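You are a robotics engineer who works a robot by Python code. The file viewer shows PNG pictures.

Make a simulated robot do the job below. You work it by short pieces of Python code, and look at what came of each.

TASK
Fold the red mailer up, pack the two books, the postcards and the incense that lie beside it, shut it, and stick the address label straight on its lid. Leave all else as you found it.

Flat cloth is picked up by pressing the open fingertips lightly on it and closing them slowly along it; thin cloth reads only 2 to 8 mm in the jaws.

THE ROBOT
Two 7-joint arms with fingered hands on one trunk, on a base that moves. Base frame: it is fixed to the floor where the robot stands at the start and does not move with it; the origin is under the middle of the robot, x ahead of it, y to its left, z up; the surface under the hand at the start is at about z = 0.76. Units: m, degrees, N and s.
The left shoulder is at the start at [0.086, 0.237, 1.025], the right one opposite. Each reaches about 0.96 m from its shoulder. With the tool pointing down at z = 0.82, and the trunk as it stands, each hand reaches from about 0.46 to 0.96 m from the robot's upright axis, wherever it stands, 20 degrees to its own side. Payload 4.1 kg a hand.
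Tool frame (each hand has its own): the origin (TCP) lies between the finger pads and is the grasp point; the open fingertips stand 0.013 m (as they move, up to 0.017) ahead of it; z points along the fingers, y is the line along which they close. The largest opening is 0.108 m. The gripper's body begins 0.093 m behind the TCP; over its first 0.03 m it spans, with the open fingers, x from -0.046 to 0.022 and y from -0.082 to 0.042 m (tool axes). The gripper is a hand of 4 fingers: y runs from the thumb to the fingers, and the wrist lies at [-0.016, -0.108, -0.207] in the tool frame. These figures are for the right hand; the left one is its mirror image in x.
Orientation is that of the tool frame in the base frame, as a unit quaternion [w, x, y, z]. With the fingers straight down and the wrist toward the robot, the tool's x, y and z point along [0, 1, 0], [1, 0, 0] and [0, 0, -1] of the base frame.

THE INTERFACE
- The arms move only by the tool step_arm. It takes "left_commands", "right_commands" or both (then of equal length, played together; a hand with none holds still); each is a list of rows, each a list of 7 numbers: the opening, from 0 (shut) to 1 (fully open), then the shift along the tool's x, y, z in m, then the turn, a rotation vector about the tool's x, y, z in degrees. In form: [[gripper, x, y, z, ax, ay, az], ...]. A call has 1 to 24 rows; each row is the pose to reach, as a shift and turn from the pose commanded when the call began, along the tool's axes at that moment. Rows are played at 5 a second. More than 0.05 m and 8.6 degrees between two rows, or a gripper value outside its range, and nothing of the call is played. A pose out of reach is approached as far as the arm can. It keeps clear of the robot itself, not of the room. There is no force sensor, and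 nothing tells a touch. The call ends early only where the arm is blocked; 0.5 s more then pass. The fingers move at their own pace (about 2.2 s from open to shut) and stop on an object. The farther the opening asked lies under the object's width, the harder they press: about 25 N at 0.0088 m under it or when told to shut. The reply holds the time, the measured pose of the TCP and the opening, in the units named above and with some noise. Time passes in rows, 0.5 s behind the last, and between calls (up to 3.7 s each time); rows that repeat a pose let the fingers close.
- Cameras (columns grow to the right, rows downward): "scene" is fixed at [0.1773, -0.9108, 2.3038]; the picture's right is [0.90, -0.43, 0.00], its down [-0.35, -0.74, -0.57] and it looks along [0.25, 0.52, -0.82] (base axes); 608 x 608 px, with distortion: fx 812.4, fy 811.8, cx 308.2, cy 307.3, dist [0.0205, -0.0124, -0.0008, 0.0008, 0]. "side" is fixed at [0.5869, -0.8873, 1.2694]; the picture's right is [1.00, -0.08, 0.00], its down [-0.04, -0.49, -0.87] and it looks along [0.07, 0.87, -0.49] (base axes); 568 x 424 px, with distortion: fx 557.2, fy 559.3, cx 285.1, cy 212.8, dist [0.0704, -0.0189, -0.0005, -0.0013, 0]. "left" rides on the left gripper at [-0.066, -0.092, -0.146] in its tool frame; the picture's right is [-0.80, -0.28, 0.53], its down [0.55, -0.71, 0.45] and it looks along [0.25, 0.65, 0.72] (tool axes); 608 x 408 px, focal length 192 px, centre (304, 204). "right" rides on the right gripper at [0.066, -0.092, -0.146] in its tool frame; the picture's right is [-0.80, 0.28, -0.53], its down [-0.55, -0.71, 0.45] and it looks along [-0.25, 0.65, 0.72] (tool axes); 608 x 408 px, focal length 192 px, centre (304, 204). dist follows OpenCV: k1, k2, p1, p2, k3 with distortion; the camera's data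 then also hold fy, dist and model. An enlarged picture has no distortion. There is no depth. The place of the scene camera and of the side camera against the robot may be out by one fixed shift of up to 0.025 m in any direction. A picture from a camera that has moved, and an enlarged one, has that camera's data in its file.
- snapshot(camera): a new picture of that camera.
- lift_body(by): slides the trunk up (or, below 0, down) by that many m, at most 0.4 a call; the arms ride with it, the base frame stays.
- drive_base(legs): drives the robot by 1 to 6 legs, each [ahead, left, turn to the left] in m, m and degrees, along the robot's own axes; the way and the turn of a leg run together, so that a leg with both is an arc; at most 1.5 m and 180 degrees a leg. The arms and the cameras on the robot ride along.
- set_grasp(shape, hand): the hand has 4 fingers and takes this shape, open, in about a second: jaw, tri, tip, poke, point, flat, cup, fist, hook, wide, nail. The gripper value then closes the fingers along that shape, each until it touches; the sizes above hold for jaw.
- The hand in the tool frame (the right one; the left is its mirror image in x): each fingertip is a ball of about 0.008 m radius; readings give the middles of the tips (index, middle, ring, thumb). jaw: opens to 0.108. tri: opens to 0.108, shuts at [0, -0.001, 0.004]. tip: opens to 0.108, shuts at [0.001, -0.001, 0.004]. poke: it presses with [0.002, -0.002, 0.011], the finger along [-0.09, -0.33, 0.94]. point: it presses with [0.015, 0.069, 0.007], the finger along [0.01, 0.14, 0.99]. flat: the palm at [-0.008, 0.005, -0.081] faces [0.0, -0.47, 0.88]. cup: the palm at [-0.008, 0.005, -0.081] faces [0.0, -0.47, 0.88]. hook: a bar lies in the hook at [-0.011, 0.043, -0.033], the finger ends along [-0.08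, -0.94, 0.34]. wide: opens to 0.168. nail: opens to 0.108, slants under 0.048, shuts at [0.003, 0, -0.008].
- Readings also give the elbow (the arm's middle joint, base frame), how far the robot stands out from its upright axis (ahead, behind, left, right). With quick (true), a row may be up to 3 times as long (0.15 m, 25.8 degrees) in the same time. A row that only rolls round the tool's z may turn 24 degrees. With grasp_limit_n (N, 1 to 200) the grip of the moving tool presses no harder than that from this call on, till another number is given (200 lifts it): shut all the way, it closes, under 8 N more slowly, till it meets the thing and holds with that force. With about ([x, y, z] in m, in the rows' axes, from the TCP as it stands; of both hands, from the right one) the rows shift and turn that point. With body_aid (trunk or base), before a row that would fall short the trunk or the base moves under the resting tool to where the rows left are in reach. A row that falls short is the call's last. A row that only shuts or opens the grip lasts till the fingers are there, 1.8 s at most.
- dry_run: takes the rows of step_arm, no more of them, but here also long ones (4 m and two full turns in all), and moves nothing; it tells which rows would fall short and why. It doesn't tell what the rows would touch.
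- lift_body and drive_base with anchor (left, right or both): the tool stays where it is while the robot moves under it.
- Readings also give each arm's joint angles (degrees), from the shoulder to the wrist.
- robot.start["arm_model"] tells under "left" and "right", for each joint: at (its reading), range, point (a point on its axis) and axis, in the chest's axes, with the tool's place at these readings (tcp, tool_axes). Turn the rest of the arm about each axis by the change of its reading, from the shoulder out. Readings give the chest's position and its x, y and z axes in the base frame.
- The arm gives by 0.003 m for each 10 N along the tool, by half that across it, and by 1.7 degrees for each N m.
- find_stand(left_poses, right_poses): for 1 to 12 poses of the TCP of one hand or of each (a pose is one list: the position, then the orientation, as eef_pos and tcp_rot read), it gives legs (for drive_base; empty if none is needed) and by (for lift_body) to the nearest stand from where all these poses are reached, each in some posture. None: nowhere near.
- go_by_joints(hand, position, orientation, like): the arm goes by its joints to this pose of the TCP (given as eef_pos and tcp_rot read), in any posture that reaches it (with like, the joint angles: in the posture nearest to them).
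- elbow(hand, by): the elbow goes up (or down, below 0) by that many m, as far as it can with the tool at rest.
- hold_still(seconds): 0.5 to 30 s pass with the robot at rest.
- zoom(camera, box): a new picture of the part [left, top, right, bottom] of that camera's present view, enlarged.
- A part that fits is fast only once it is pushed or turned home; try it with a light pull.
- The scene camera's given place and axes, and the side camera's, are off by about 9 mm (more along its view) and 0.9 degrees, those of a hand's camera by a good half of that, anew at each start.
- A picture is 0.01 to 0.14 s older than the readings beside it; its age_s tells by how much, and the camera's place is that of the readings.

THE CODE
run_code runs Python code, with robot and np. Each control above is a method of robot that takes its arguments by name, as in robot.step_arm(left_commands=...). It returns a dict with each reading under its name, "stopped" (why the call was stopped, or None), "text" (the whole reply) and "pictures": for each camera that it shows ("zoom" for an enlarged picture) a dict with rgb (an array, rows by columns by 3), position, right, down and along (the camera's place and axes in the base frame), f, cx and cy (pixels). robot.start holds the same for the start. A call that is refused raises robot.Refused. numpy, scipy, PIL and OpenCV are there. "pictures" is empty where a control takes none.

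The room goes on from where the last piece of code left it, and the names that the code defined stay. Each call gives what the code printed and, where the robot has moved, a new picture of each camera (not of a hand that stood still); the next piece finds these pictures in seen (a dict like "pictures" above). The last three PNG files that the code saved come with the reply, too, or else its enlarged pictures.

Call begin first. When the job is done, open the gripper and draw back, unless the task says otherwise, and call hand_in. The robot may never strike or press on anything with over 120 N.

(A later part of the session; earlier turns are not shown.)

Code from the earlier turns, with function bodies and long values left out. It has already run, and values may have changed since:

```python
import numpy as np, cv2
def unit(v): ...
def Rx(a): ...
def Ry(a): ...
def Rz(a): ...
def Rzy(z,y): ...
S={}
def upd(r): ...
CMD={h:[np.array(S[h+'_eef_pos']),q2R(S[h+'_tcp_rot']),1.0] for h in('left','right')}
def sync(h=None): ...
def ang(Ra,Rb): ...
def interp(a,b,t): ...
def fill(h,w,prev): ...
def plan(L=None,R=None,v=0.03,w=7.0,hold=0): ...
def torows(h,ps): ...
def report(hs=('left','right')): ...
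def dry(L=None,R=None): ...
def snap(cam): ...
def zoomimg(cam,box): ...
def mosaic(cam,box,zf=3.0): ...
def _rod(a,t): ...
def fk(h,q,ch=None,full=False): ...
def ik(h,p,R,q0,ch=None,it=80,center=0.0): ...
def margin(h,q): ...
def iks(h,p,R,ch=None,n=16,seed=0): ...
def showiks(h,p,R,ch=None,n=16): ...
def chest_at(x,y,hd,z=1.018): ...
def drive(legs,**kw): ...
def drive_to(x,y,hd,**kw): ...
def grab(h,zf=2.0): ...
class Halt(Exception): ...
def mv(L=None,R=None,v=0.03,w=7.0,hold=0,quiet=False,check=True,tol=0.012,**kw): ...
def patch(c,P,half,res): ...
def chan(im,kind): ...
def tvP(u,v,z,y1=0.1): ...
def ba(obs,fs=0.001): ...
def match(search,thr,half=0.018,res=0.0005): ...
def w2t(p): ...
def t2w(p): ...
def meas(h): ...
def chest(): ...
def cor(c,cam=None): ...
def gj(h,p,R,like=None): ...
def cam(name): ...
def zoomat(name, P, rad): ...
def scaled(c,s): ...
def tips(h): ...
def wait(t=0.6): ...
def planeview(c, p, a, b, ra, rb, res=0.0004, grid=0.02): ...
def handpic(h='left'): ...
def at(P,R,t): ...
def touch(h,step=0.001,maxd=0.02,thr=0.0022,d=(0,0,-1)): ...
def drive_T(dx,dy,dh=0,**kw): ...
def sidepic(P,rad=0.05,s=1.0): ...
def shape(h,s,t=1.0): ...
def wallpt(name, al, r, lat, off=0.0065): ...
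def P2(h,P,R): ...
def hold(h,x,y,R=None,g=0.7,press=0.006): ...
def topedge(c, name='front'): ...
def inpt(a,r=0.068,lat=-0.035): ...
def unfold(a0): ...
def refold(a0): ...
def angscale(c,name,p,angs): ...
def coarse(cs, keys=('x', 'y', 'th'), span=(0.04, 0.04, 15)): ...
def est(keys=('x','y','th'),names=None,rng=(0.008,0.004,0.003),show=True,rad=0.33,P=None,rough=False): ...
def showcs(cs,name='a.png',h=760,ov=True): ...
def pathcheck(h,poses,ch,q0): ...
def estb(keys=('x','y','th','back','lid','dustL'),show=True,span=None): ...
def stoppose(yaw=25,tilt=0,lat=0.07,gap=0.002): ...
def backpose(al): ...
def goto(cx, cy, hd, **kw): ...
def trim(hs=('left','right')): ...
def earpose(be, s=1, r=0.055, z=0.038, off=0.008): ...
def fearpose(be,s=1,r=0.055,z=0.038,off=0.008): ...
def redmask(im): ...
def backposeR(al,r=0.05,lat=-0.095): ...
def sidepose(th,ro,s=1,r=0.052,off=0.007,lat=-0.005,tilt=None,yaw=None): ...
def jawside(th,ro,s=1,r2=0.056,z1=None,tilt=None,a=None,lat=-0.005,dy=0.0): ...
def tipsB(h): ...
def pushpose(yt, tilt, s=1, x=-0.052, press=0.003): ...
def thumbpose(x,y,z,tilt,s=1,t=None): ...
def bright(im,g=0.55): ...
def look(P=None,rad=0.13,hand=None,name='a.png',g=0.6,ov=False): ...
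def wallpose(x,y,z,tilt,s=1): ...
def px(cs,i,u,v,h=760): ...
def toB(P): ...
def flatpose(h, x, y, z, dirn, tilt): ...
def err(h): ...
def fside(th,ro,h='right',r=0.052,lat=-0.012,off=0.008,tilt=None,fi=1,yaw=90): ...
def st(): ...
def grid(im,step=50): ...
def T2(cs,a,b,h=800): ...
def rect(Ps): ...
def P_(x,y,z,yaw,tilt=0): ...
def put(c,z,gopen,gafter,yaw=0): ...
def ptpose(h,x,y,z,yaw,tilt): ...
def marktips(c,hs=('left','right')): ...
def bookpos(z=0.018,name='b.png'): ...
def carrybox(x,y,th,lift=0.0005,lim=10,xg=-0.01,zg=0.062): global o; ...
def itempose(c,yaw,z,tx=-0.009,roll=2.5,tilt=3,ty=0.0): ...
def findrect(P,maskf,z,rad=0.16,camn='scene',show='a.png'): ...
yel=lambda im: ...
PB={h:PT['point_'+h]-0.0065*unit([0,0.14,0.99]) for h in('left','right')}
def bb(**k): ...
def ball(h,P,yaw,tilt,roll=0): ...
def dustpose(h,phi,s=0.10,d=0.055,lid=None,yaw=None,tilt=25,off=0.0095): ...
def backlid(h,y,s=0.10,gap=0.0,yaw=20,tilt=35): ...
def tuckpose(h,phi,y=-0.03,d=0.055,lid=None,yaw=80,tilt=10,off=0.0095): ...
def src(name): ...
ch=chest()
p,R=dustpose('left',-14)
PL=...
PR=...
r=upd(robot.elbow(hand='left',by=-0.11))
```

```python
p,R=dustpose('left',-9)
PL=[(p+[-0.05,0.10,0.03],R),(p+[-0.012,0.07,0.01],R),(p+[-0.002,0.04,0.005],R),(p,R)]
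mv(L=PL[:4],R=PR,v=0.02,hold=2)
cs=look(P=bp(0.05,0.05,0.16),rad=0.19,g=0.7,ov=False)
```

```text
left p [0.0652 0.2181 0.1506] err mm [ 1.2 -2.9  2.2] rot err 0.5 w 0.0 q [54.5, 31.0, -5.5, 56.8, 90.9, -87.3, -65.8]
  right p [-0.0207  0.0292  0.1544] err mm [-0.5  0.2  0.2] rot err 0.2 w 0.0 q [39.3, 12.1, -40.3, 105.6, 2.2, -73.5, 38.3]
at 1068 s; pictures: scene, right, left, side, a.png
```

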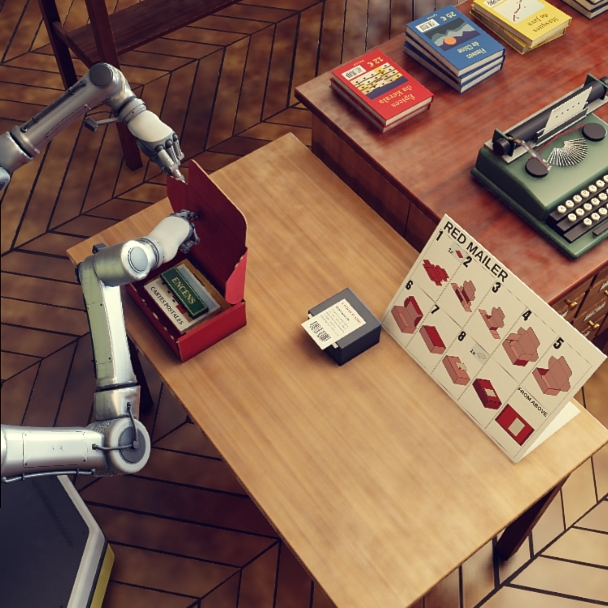

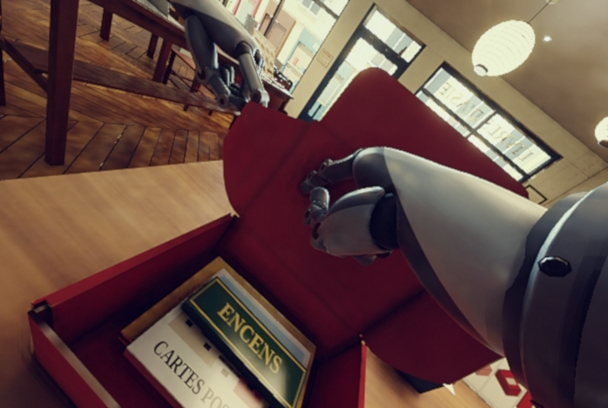

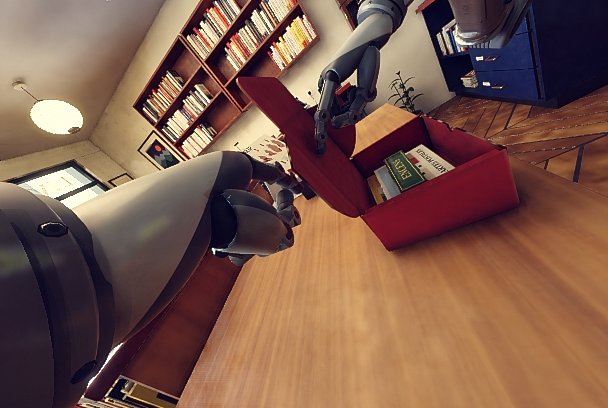

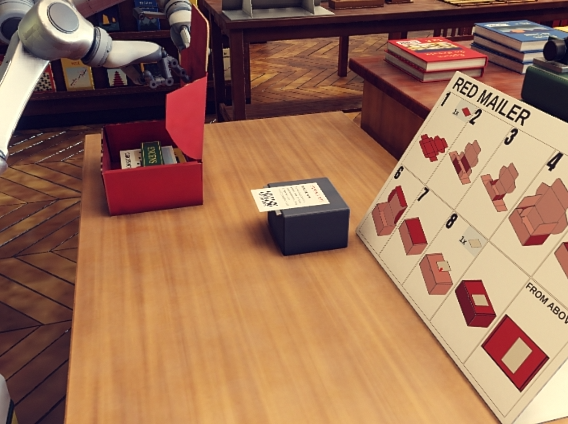

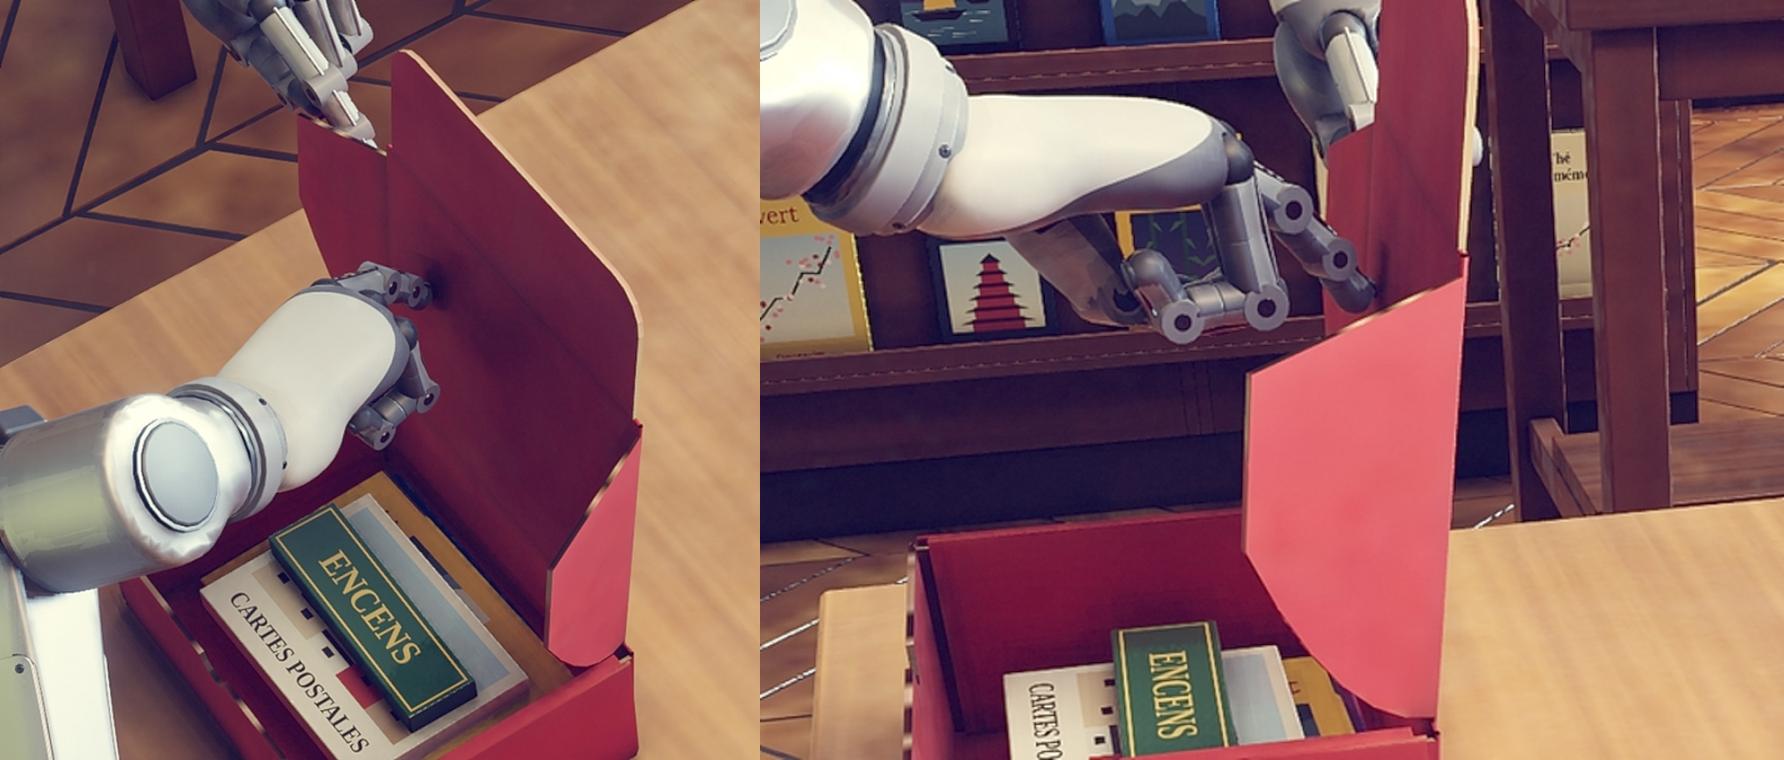

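```python
B['lid']=-2.5
mv(L=[dustpose('left',f) for f in list(range(-5,95,7))+[98]],v=0.007,hold=2)
cs=look(P=bp(0.05,0.05,0.16),rad=0.19,g=0.7,ov=False,name='b.png')
mv(L=[dustpose('left',f) for f in range(93,35,-8)],v=0.01,quiet=True)
mv(L=[(CMD['left'][0]+[0.0,0.05,0.01],)],R=[backlid('right',0.05,0.10,0.03,yaw=22,tilt=22)],hold=1,quiet=True)
B['dustL']=60
cs=estb(keys=('x','y','th','back','lid','dustL'))
```

```text
left p [-0.0135  0.1691  0.1559] err mm [ 0.8 -1.9  1.1] rot err 0.4 w 0.0 q [39.3, 30.7, -5.5, 90.4, 86.6, -81.6, -45.1]
{'x': -0.0535, 'y': -0.0004, 'th': -0.4, 'back': 88.0, 'lid': -3.0, 'dustL': 66.8} 851 med 0.51 mm
at 1077 s; pictures: scene, right, left, side, b.png, a.png
```

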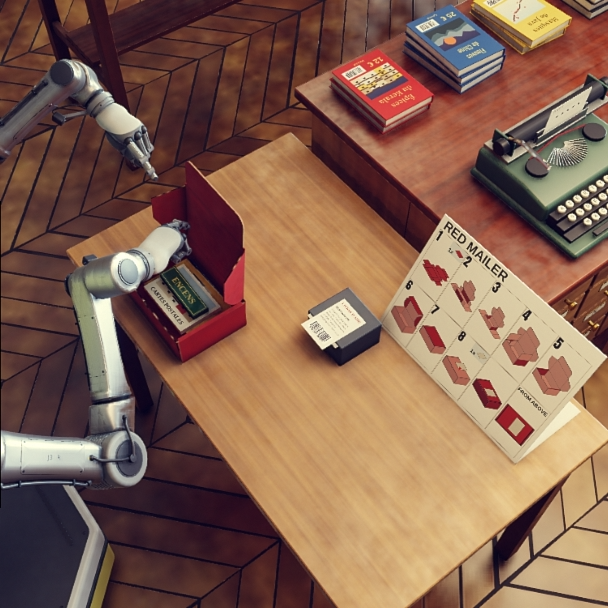

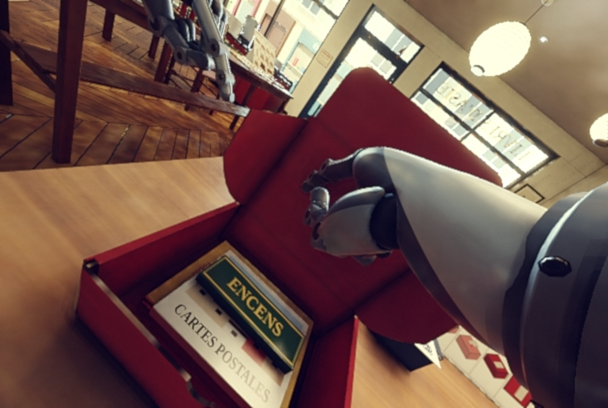

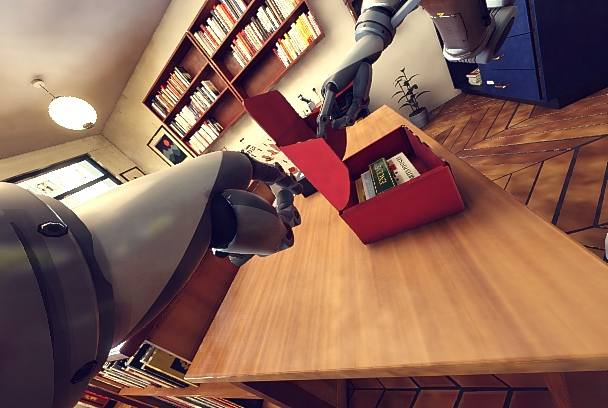

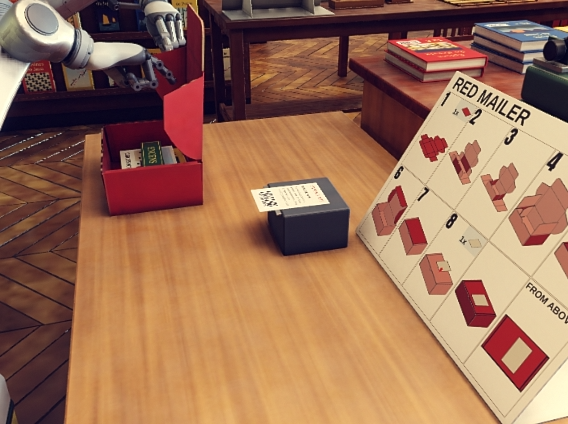

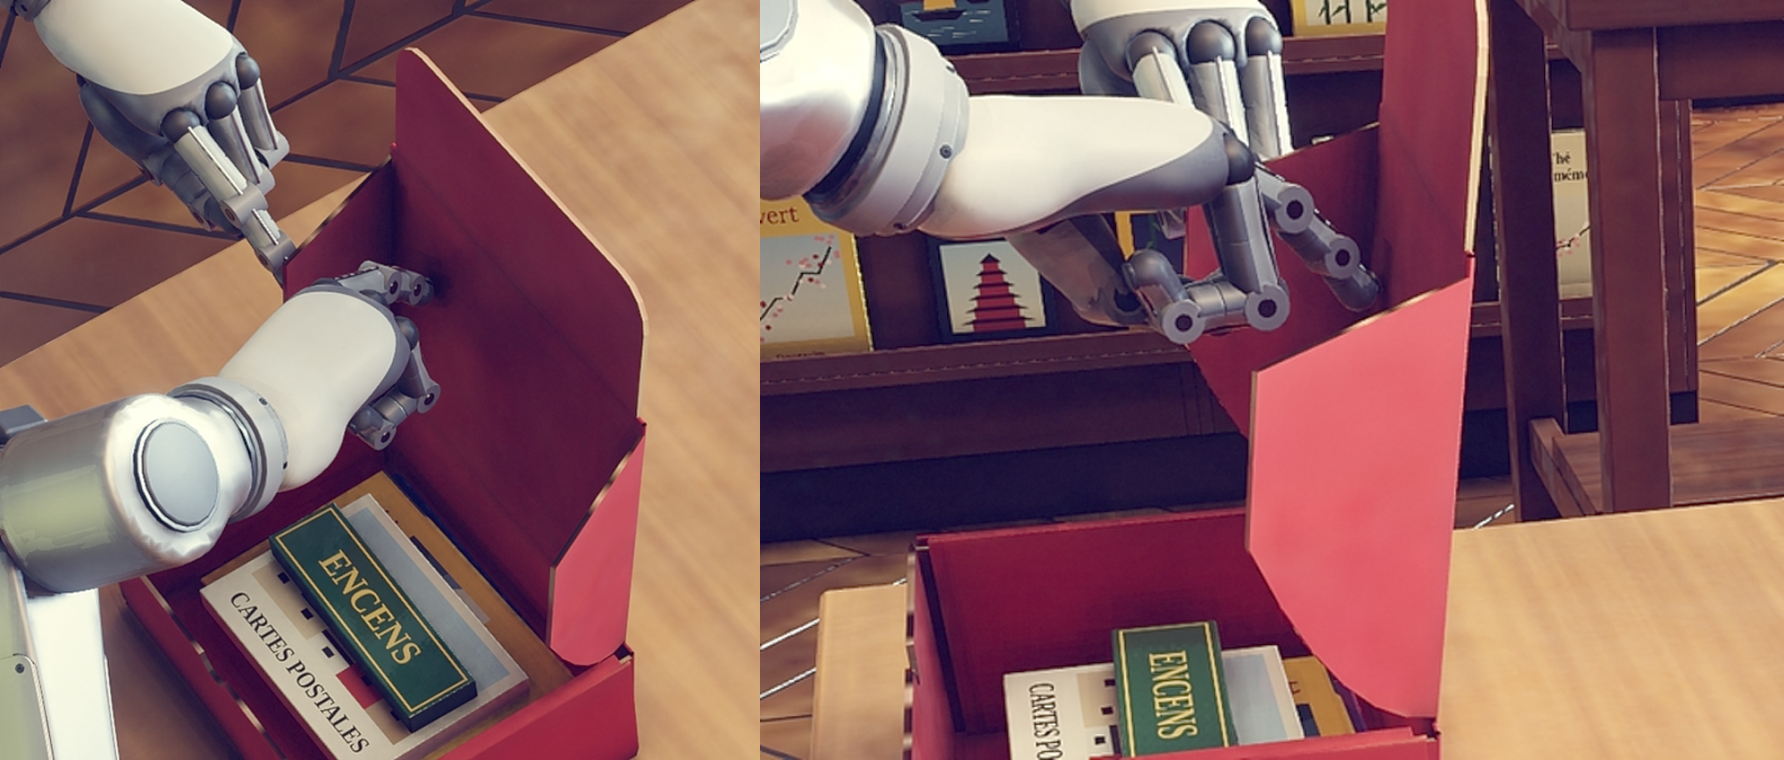

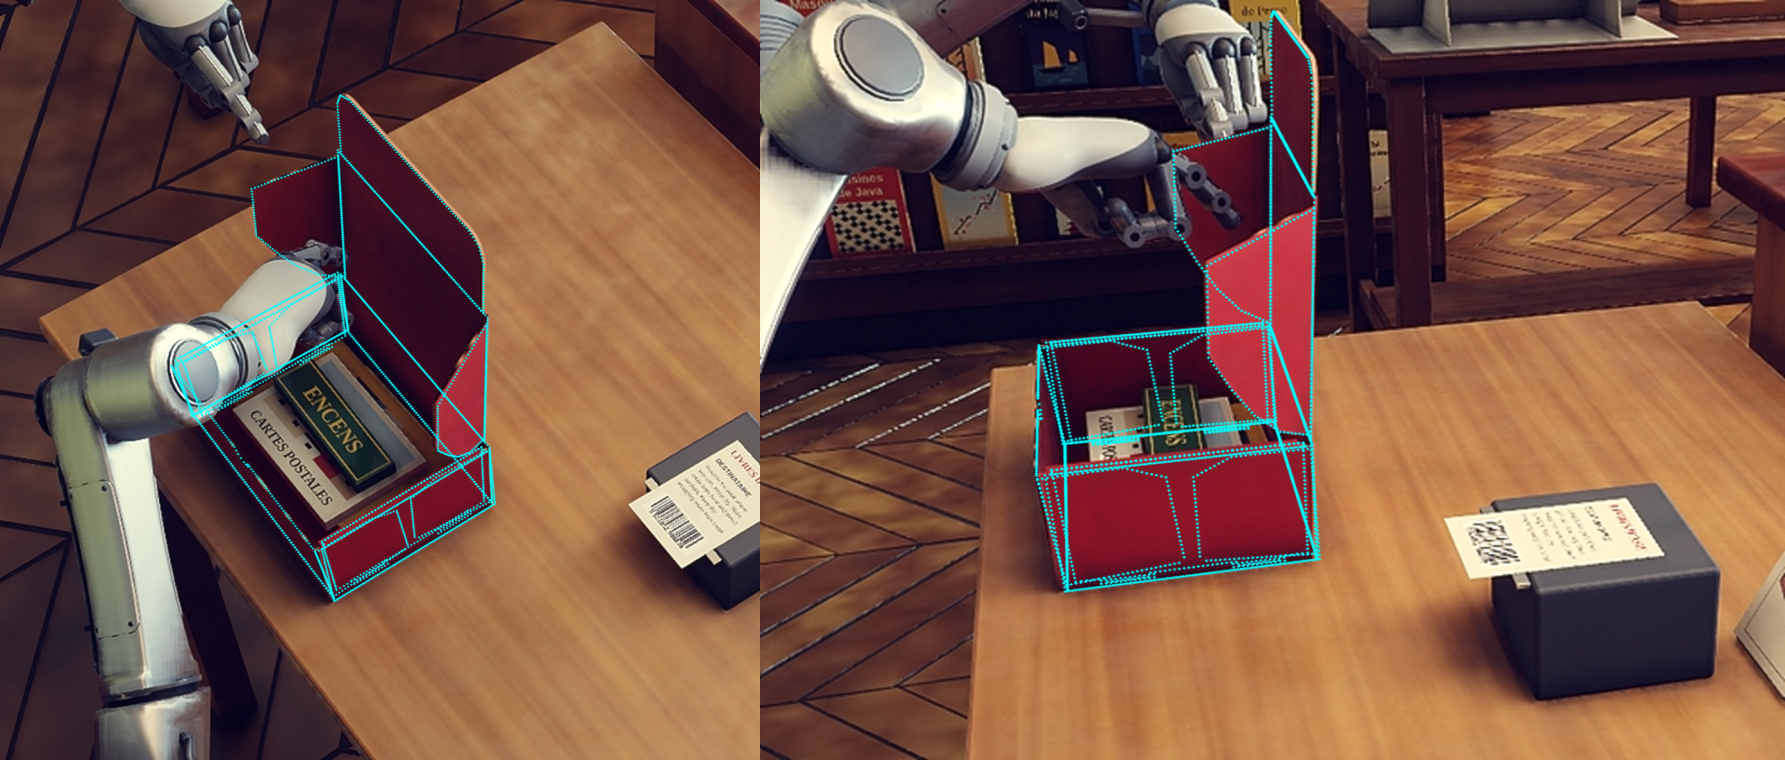

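```python
B['tuck']=1
tk=lambda f,**k: tuckpose('left',f,y=0.02,d=0.058,yaw=72,tilt=5,**k)
p,R=tk(-8)
PL=[(CMD['left'][0]+[-0.01,0.0,0.12],CMD['left'][1]),(p+[-0.02,0.10,0.075],R),(p+[0.005,0.02,0.055],R),(p+[0.005,0,0.02],R),(p,R)]
PR=[backlid('right',0.0,0.118,0.025,yaw=18,tilt=40),backlid('right',0.0,0.118,0.002,yaw=18,tilt=40)]
ch=chest()
print(pathcheck('left',PL+[tk(f) for f in range(0,101,20)],ch,S['left_joint angles']))
print(pathcheck('right',PR+[backlid('right',0.0,0.08,0.002,yaw=18,tilt=45)],ch,S['right_joint angles']))
mv(L=PL,R=PR,v=0.02,hold=2)
cs=look(P=bp(0.05,0.0,0.22),rad=0.19,g=0.7,ov=False)
```

```text
([36, 38, 41, 44, 45, 46, 47, 49, 51, 48, 47], array([ 70.,  50., -54.,  97.,  95., -61., -16.]))
([33, 37, 44], array([ 29.,  24., -49.,  99., -33., -42.,  70.]))
  left p [0.0613 0.0824 0.2925] err mm [-0.3 -3.4  7. ] rot err 0.4 w 0.1034 q [69.3, 27.0, -20.7, 73.0, 75.5, -89.4, -28.2]
  right p [-0.0108 -0.0308  0.1553] err mm [-0.  -1.6  0. ] rot err 0.3 w 0.0001 q [27.3, 15.6, -37.5, 107.3, -15.9, -51.4, 43.1]
at 1084 s; pictures: scene, right, left, side, a.png
```

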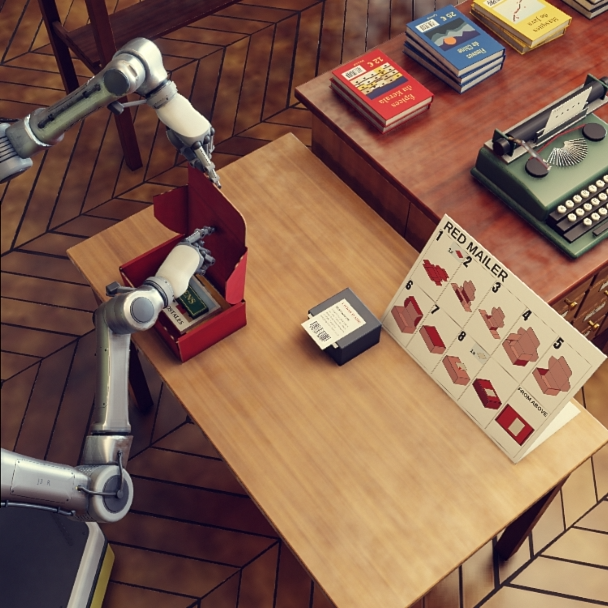

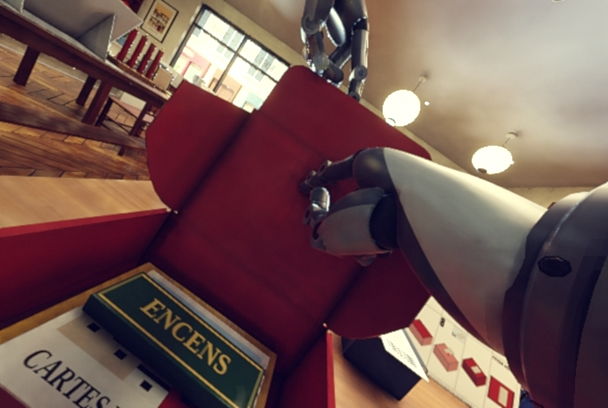

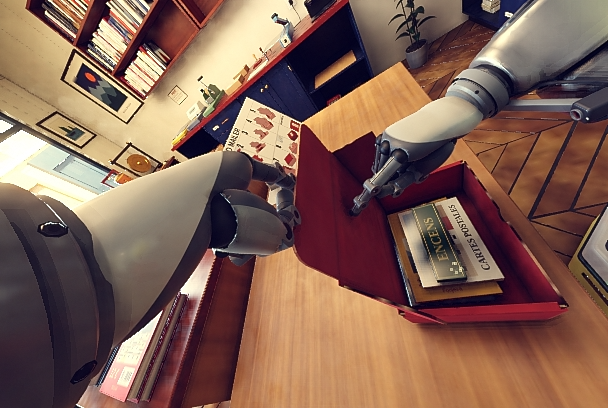

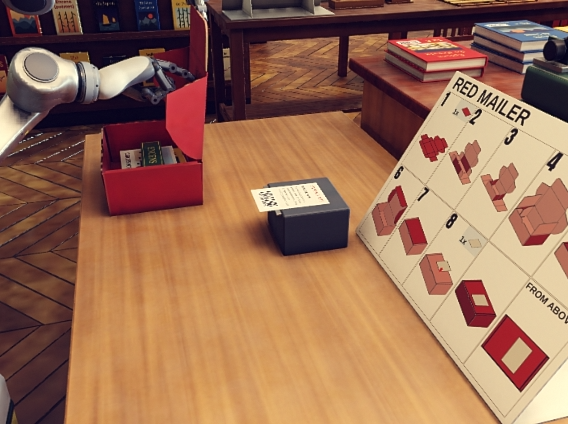

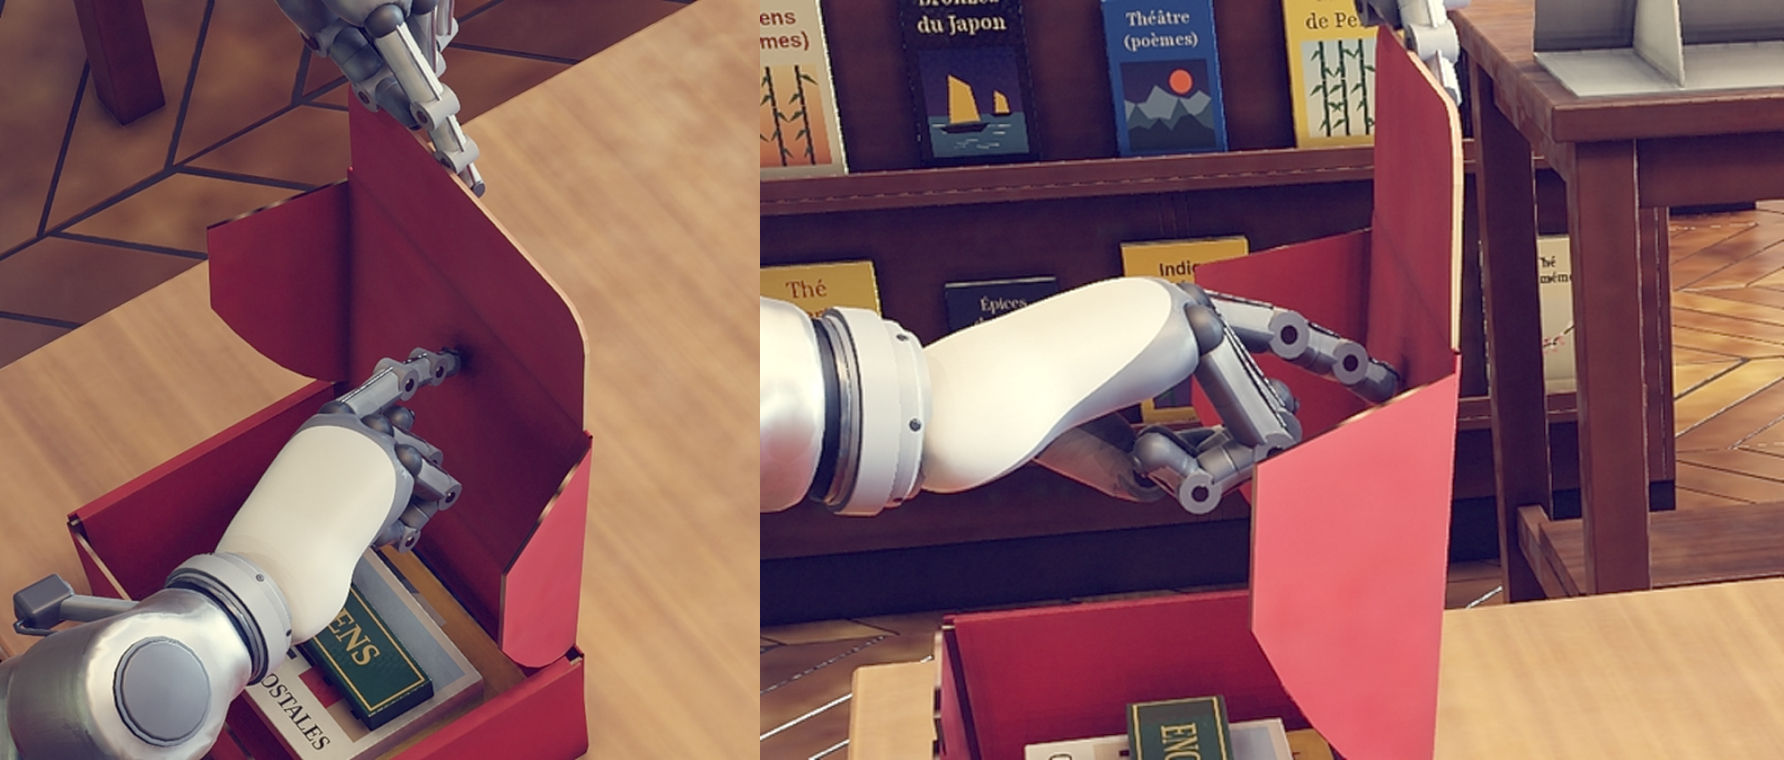

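```python
wait(1); report(['left'])
mv(L=[(CMD['left'][0]+[0.005,0,0.03],)],hold=3)
```

```text
left p [0.0613 0.0823 0.2926] err mm [-0.3 -3.5  7.1] rot err 0.4 w 0.1034 q [69.4, 27.0, -20.7, 72.9, 75.5, -89.5, -28.2]
  left p [0.0663 0.0832 0.3168] err mm [-0.2 -2.7  1.3] rot err 0.2 w 0.1034 q [72.5, 27.1, -20.4, 70.4, 76.3, -91.0, -28.4]
at 1087 s; pictures: scene, left, side
```

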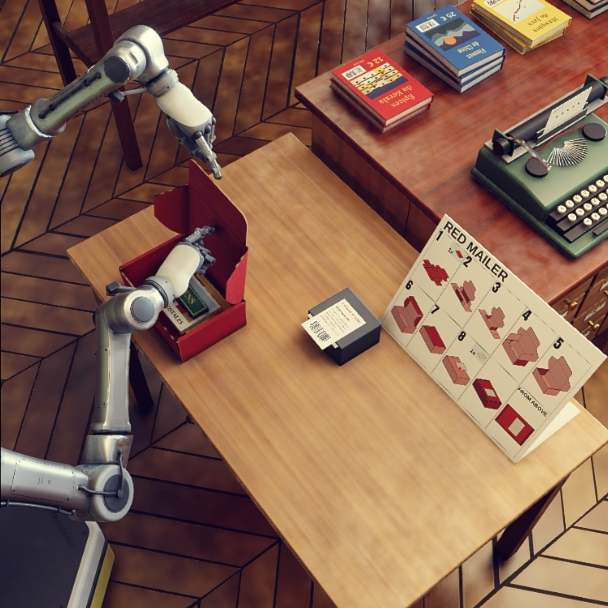

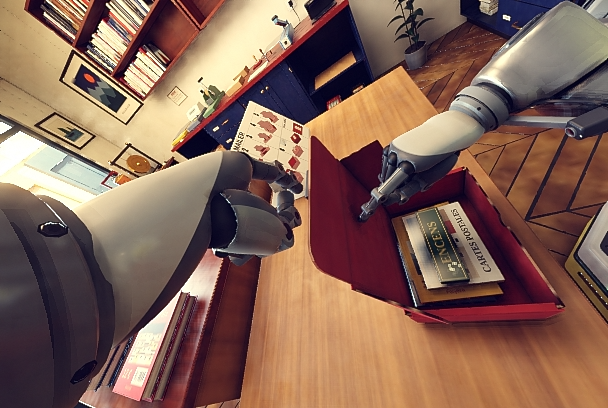

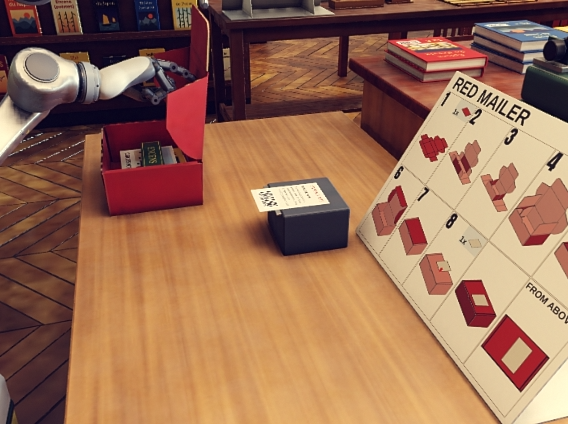

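```python
tk=lambda f,**k: tuckpose('left',f,y=0.02,d=0.060,yaw=72,tilt=-12,**k)
p,R=tk(-8)
PL=[(p+[0.005,0,0.035],R),(p+[0.005,0,0.015],R),(p,R)]
print(pathcheck('left',PL+[tk(f) for f in range(0,101,20)],chest(),S['left_joint angles']))
mv(L=PL,v=0.01,hold=2)
cs=look(P=bp(0.05,0.0,0.25),rad=0.16,g=0.7,ov=False)
```

```text
([33, 35, 36, 37, 38, 40, 42, 44, 45], array([ 86.,  48., -69.,  91., 100., -69., -12.]))
  left p [0.061  0.0829 0.3083] err mm [-0.9 -3.5  1.1] rot err 0.3 w 0.0001 q [79.9, 23.9, -28.8, 61.7, 71.6, -99.2, -27.9]
at 1089 s; pictures: scene, left, side, a.png
```

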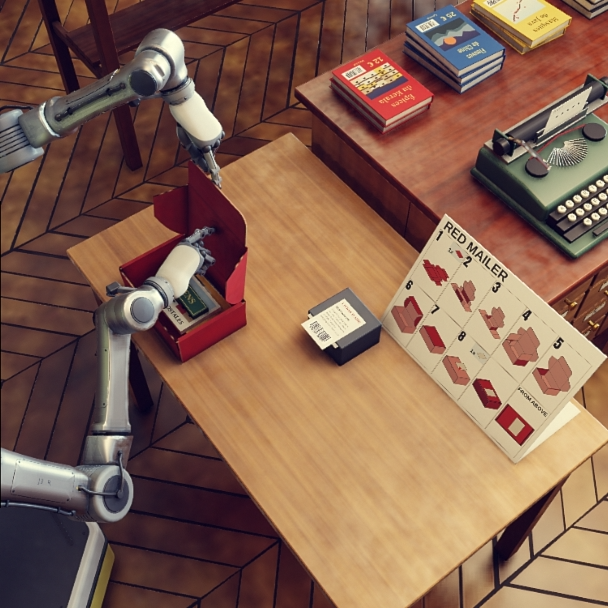

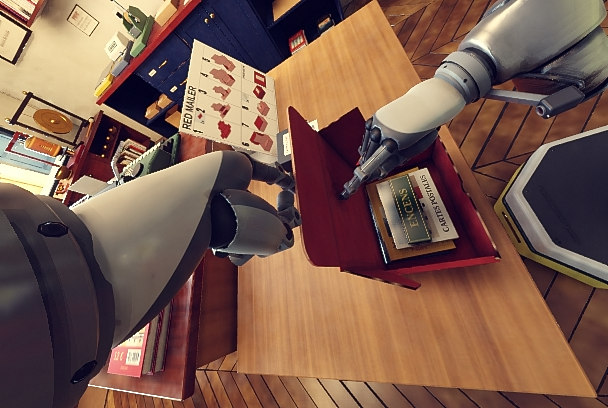

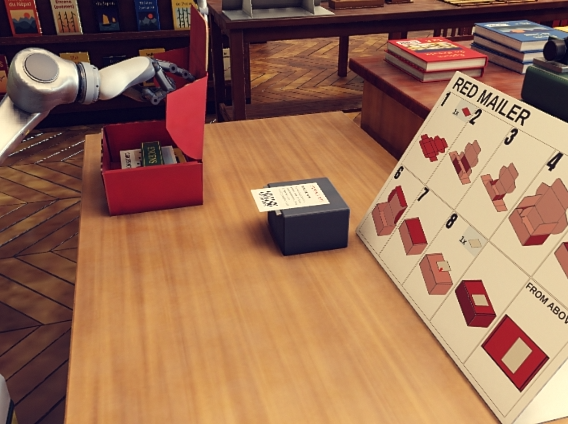

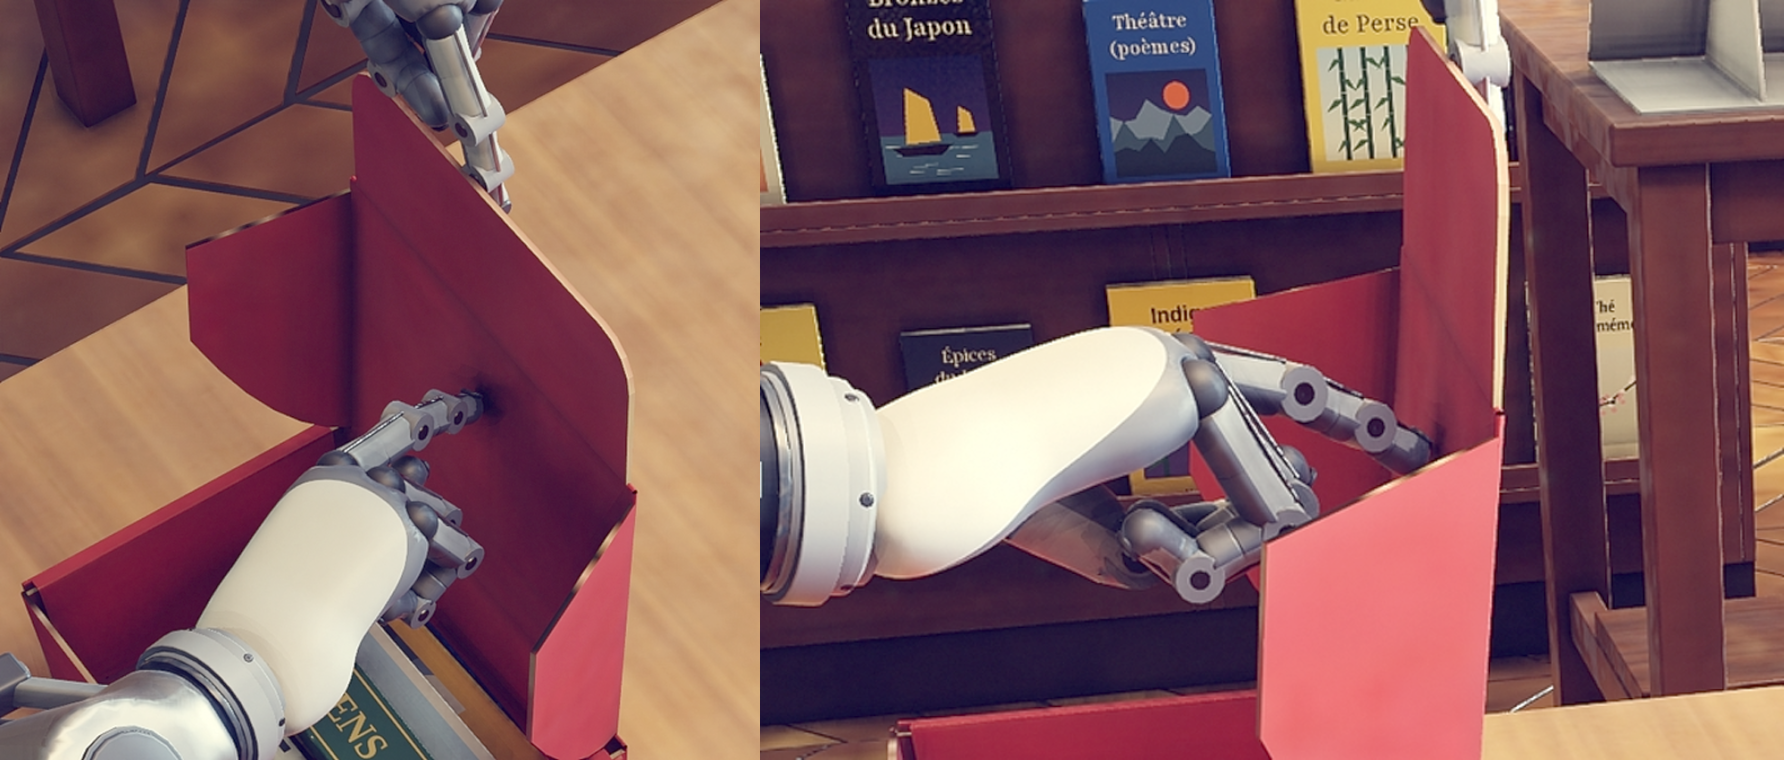

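```python
B['lid']=-2.5
tk=lambda f,**k: tuckpose('left',f,y=0.02,d=np.interp(f,[0,60],[0.060,0.055]),yaw=72,tilt=np.interp(f,[0,70],[-12,0]),**k)
mv(L=[tk(f) for f in range(-3,62,7)],v=0.007,hold=2)
cs=look(P=bp(0.05,0.0,0.22),rad=0.17,g=0.7,ov=False)
```

```text
left p [-0.003   0.0836  0.2809] err mm [-0.6 -3.5  2.9] rot err 0.6 w 0.0001 q [64.2, 29.6, -22.8, 90.0, 74.2, -95.6, -16.3]
at 1094 s; pictures: scene, right, left, side, a.png
```

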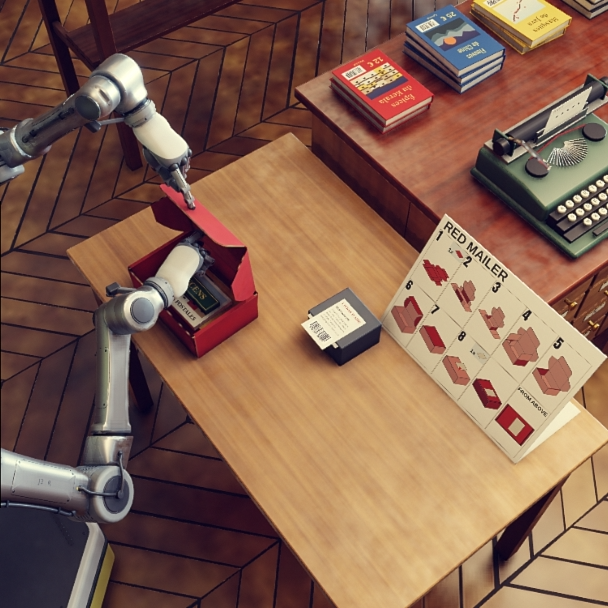

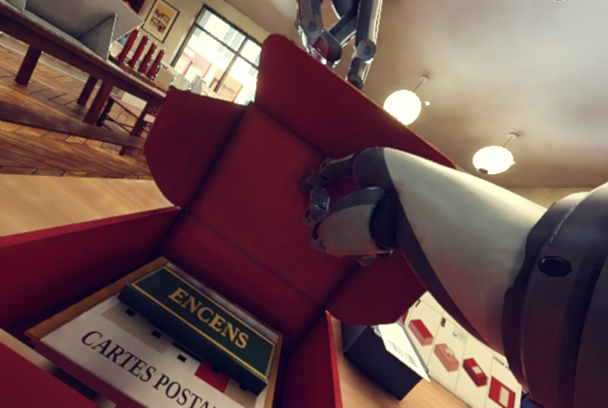

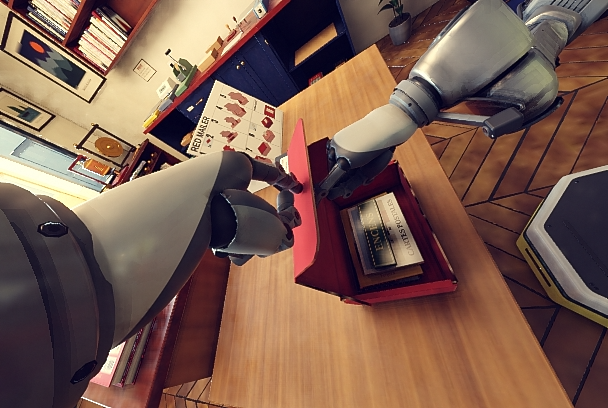

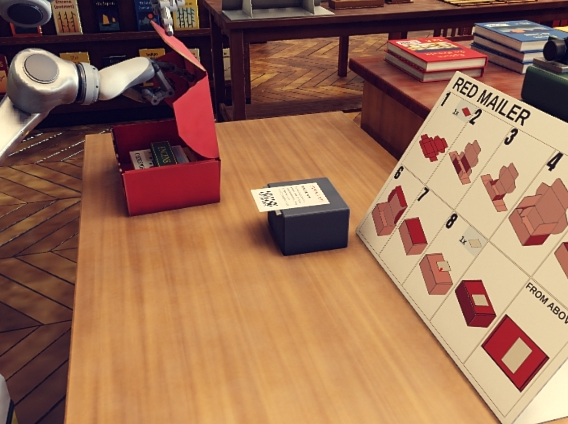

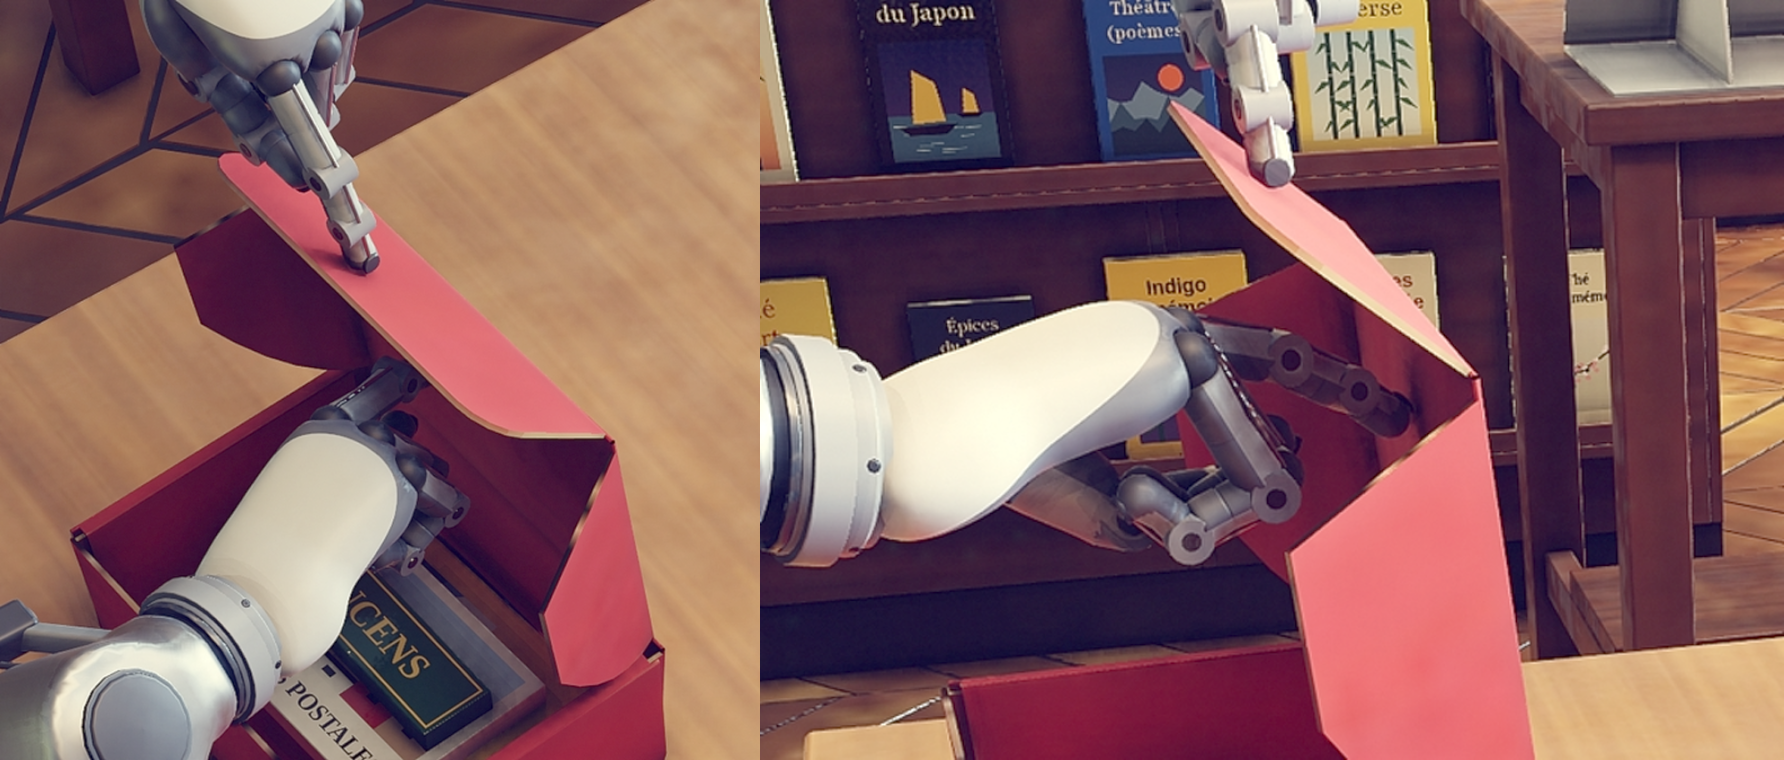

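```python
B.update(x=-0.03,y=-0.005,th=3,lid=10,tuck=45)
cs=estb(keys=('x','y','th','back','lid','tuck','dustL','dustR'),span=[0.012,0.012,4,4,8,12,8,8])
report()
```

```text
{'x': -0.0335, 'y': -0.0054, 'th': 4.0, 'back': 84.7, 'lid': 9.7, 'tuck': 45.7, 'dustL': 64.9, 'dustR': 70.2} 1034 med 0.56 mm
  left p [-0.003   0.0836  0.2809] err mm [-0.6 -3.5  2.9] rot err 0.6 w 0.0001 q [64.2, 29.6, -22.8, 90.0, 74.2, -95.6, -16.3]
  right p [-0.0115 -0.0307  0.1544] err mm [-0.8 -1.5 -0.9] rot err 0.2 w 0.1035 q [27.3, 15.6, -37.6, 107.5, -15.9, -51.5, 43.0]
at 1094 s; pictures: a.png
```

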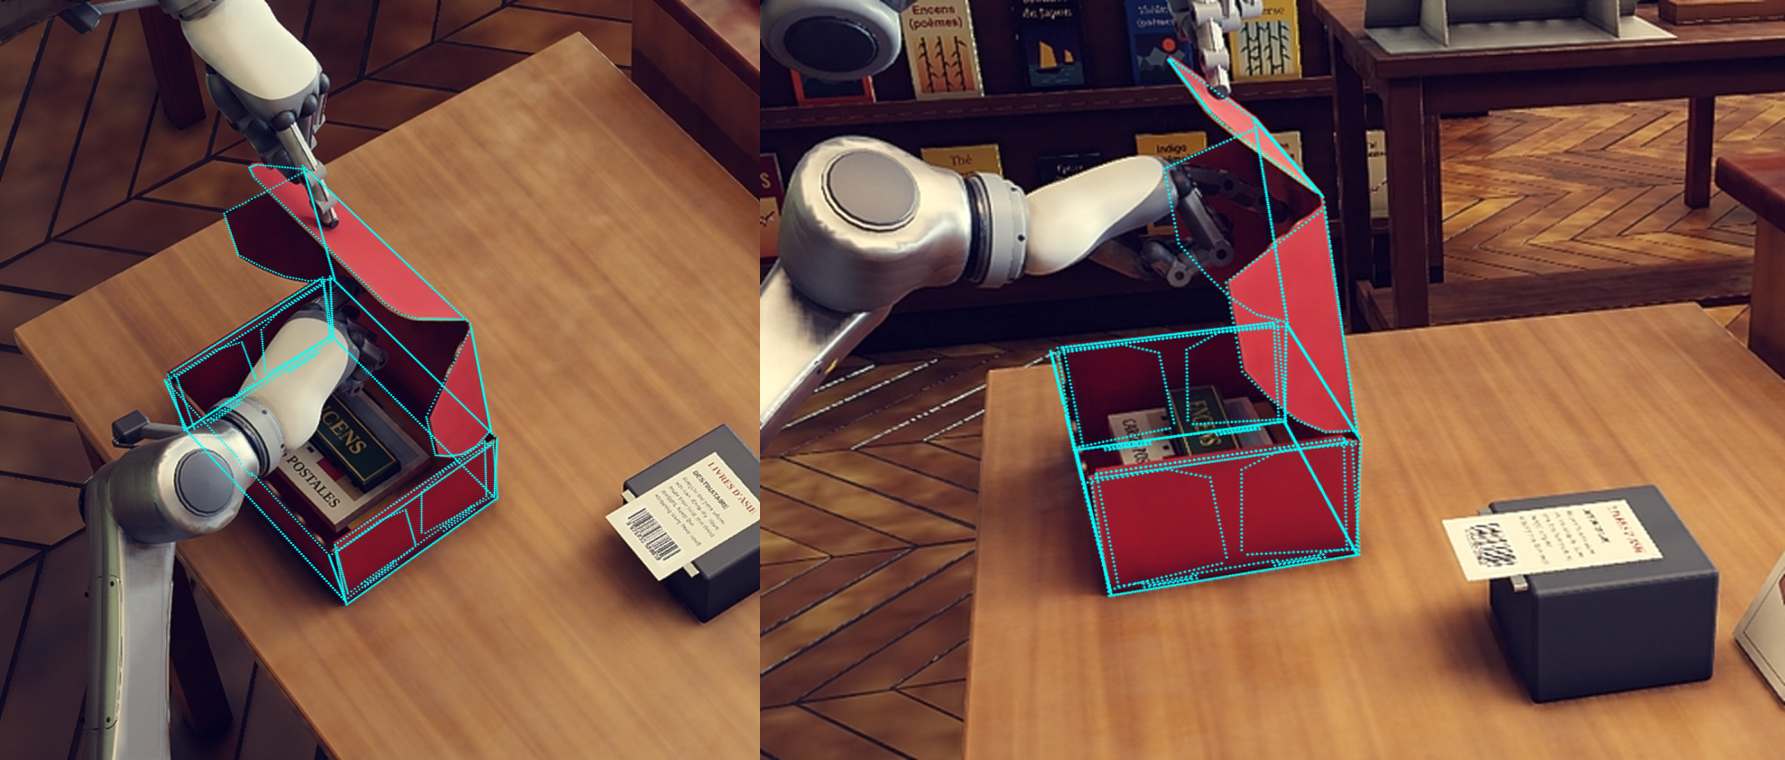

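```python
pb=meas('left')[0]+meas('left')[1]@PB['left']; print(toB(pb))
pr=CMD['right'][0]+CMD['right'][1]@PB['right']; Rl,tl=panT('lid',None); loc=Rl.T@(pr-tl); print('backing in lid frame',loc-[0.1645,0,0])
gap0=loc[2]-0.0095
tk=lambda f,**k: tuckpose('left',f,y=0.02,d=0.056,yaw=72,tilt=0,**k)
mv(L=[tk(f) for f in range(50,74,7)],v=0.007,hold=1)
mv(R=[backlid('right',loc[1],0.082,gap0,yaw=15,tilt=43)],v=0.008,hold=2)
B['tuck']=70
cs=estb(keys=('x','y','th','back','lid','tuck'),span=[0.008,0.008,3,3,6,12])
```

```text
[0.0384 0.0185 0.2852]
backing in lid frame [ 0.1205 -0.0001  0.0167]
  left p [-0.021   0.0812  0.2617] err mm [-0.1 -2.3  1.6] rot err 1.0 w 0.1039 q [58.9, 29.9, -22.4, 97.7, 70.8, -93.1, -10.1]
  right p [-0.0061 -0.0302  0.1128] err mm [-1.4 -1.  -1.7] rot err 0.3 w 0.1037 q [23.0, 13.7, -36.4, 101.3, -21.3, -40.1, 44.3]
{'x': -0.0328, 'y': -0.0052, 'th': 3.8, 'back': 85.2, 'lid': 8.7, 'tuck': 70.7} 1033 med 0.45 mm
at 1098 s; pictures: scene, right, left, side, a.png
```

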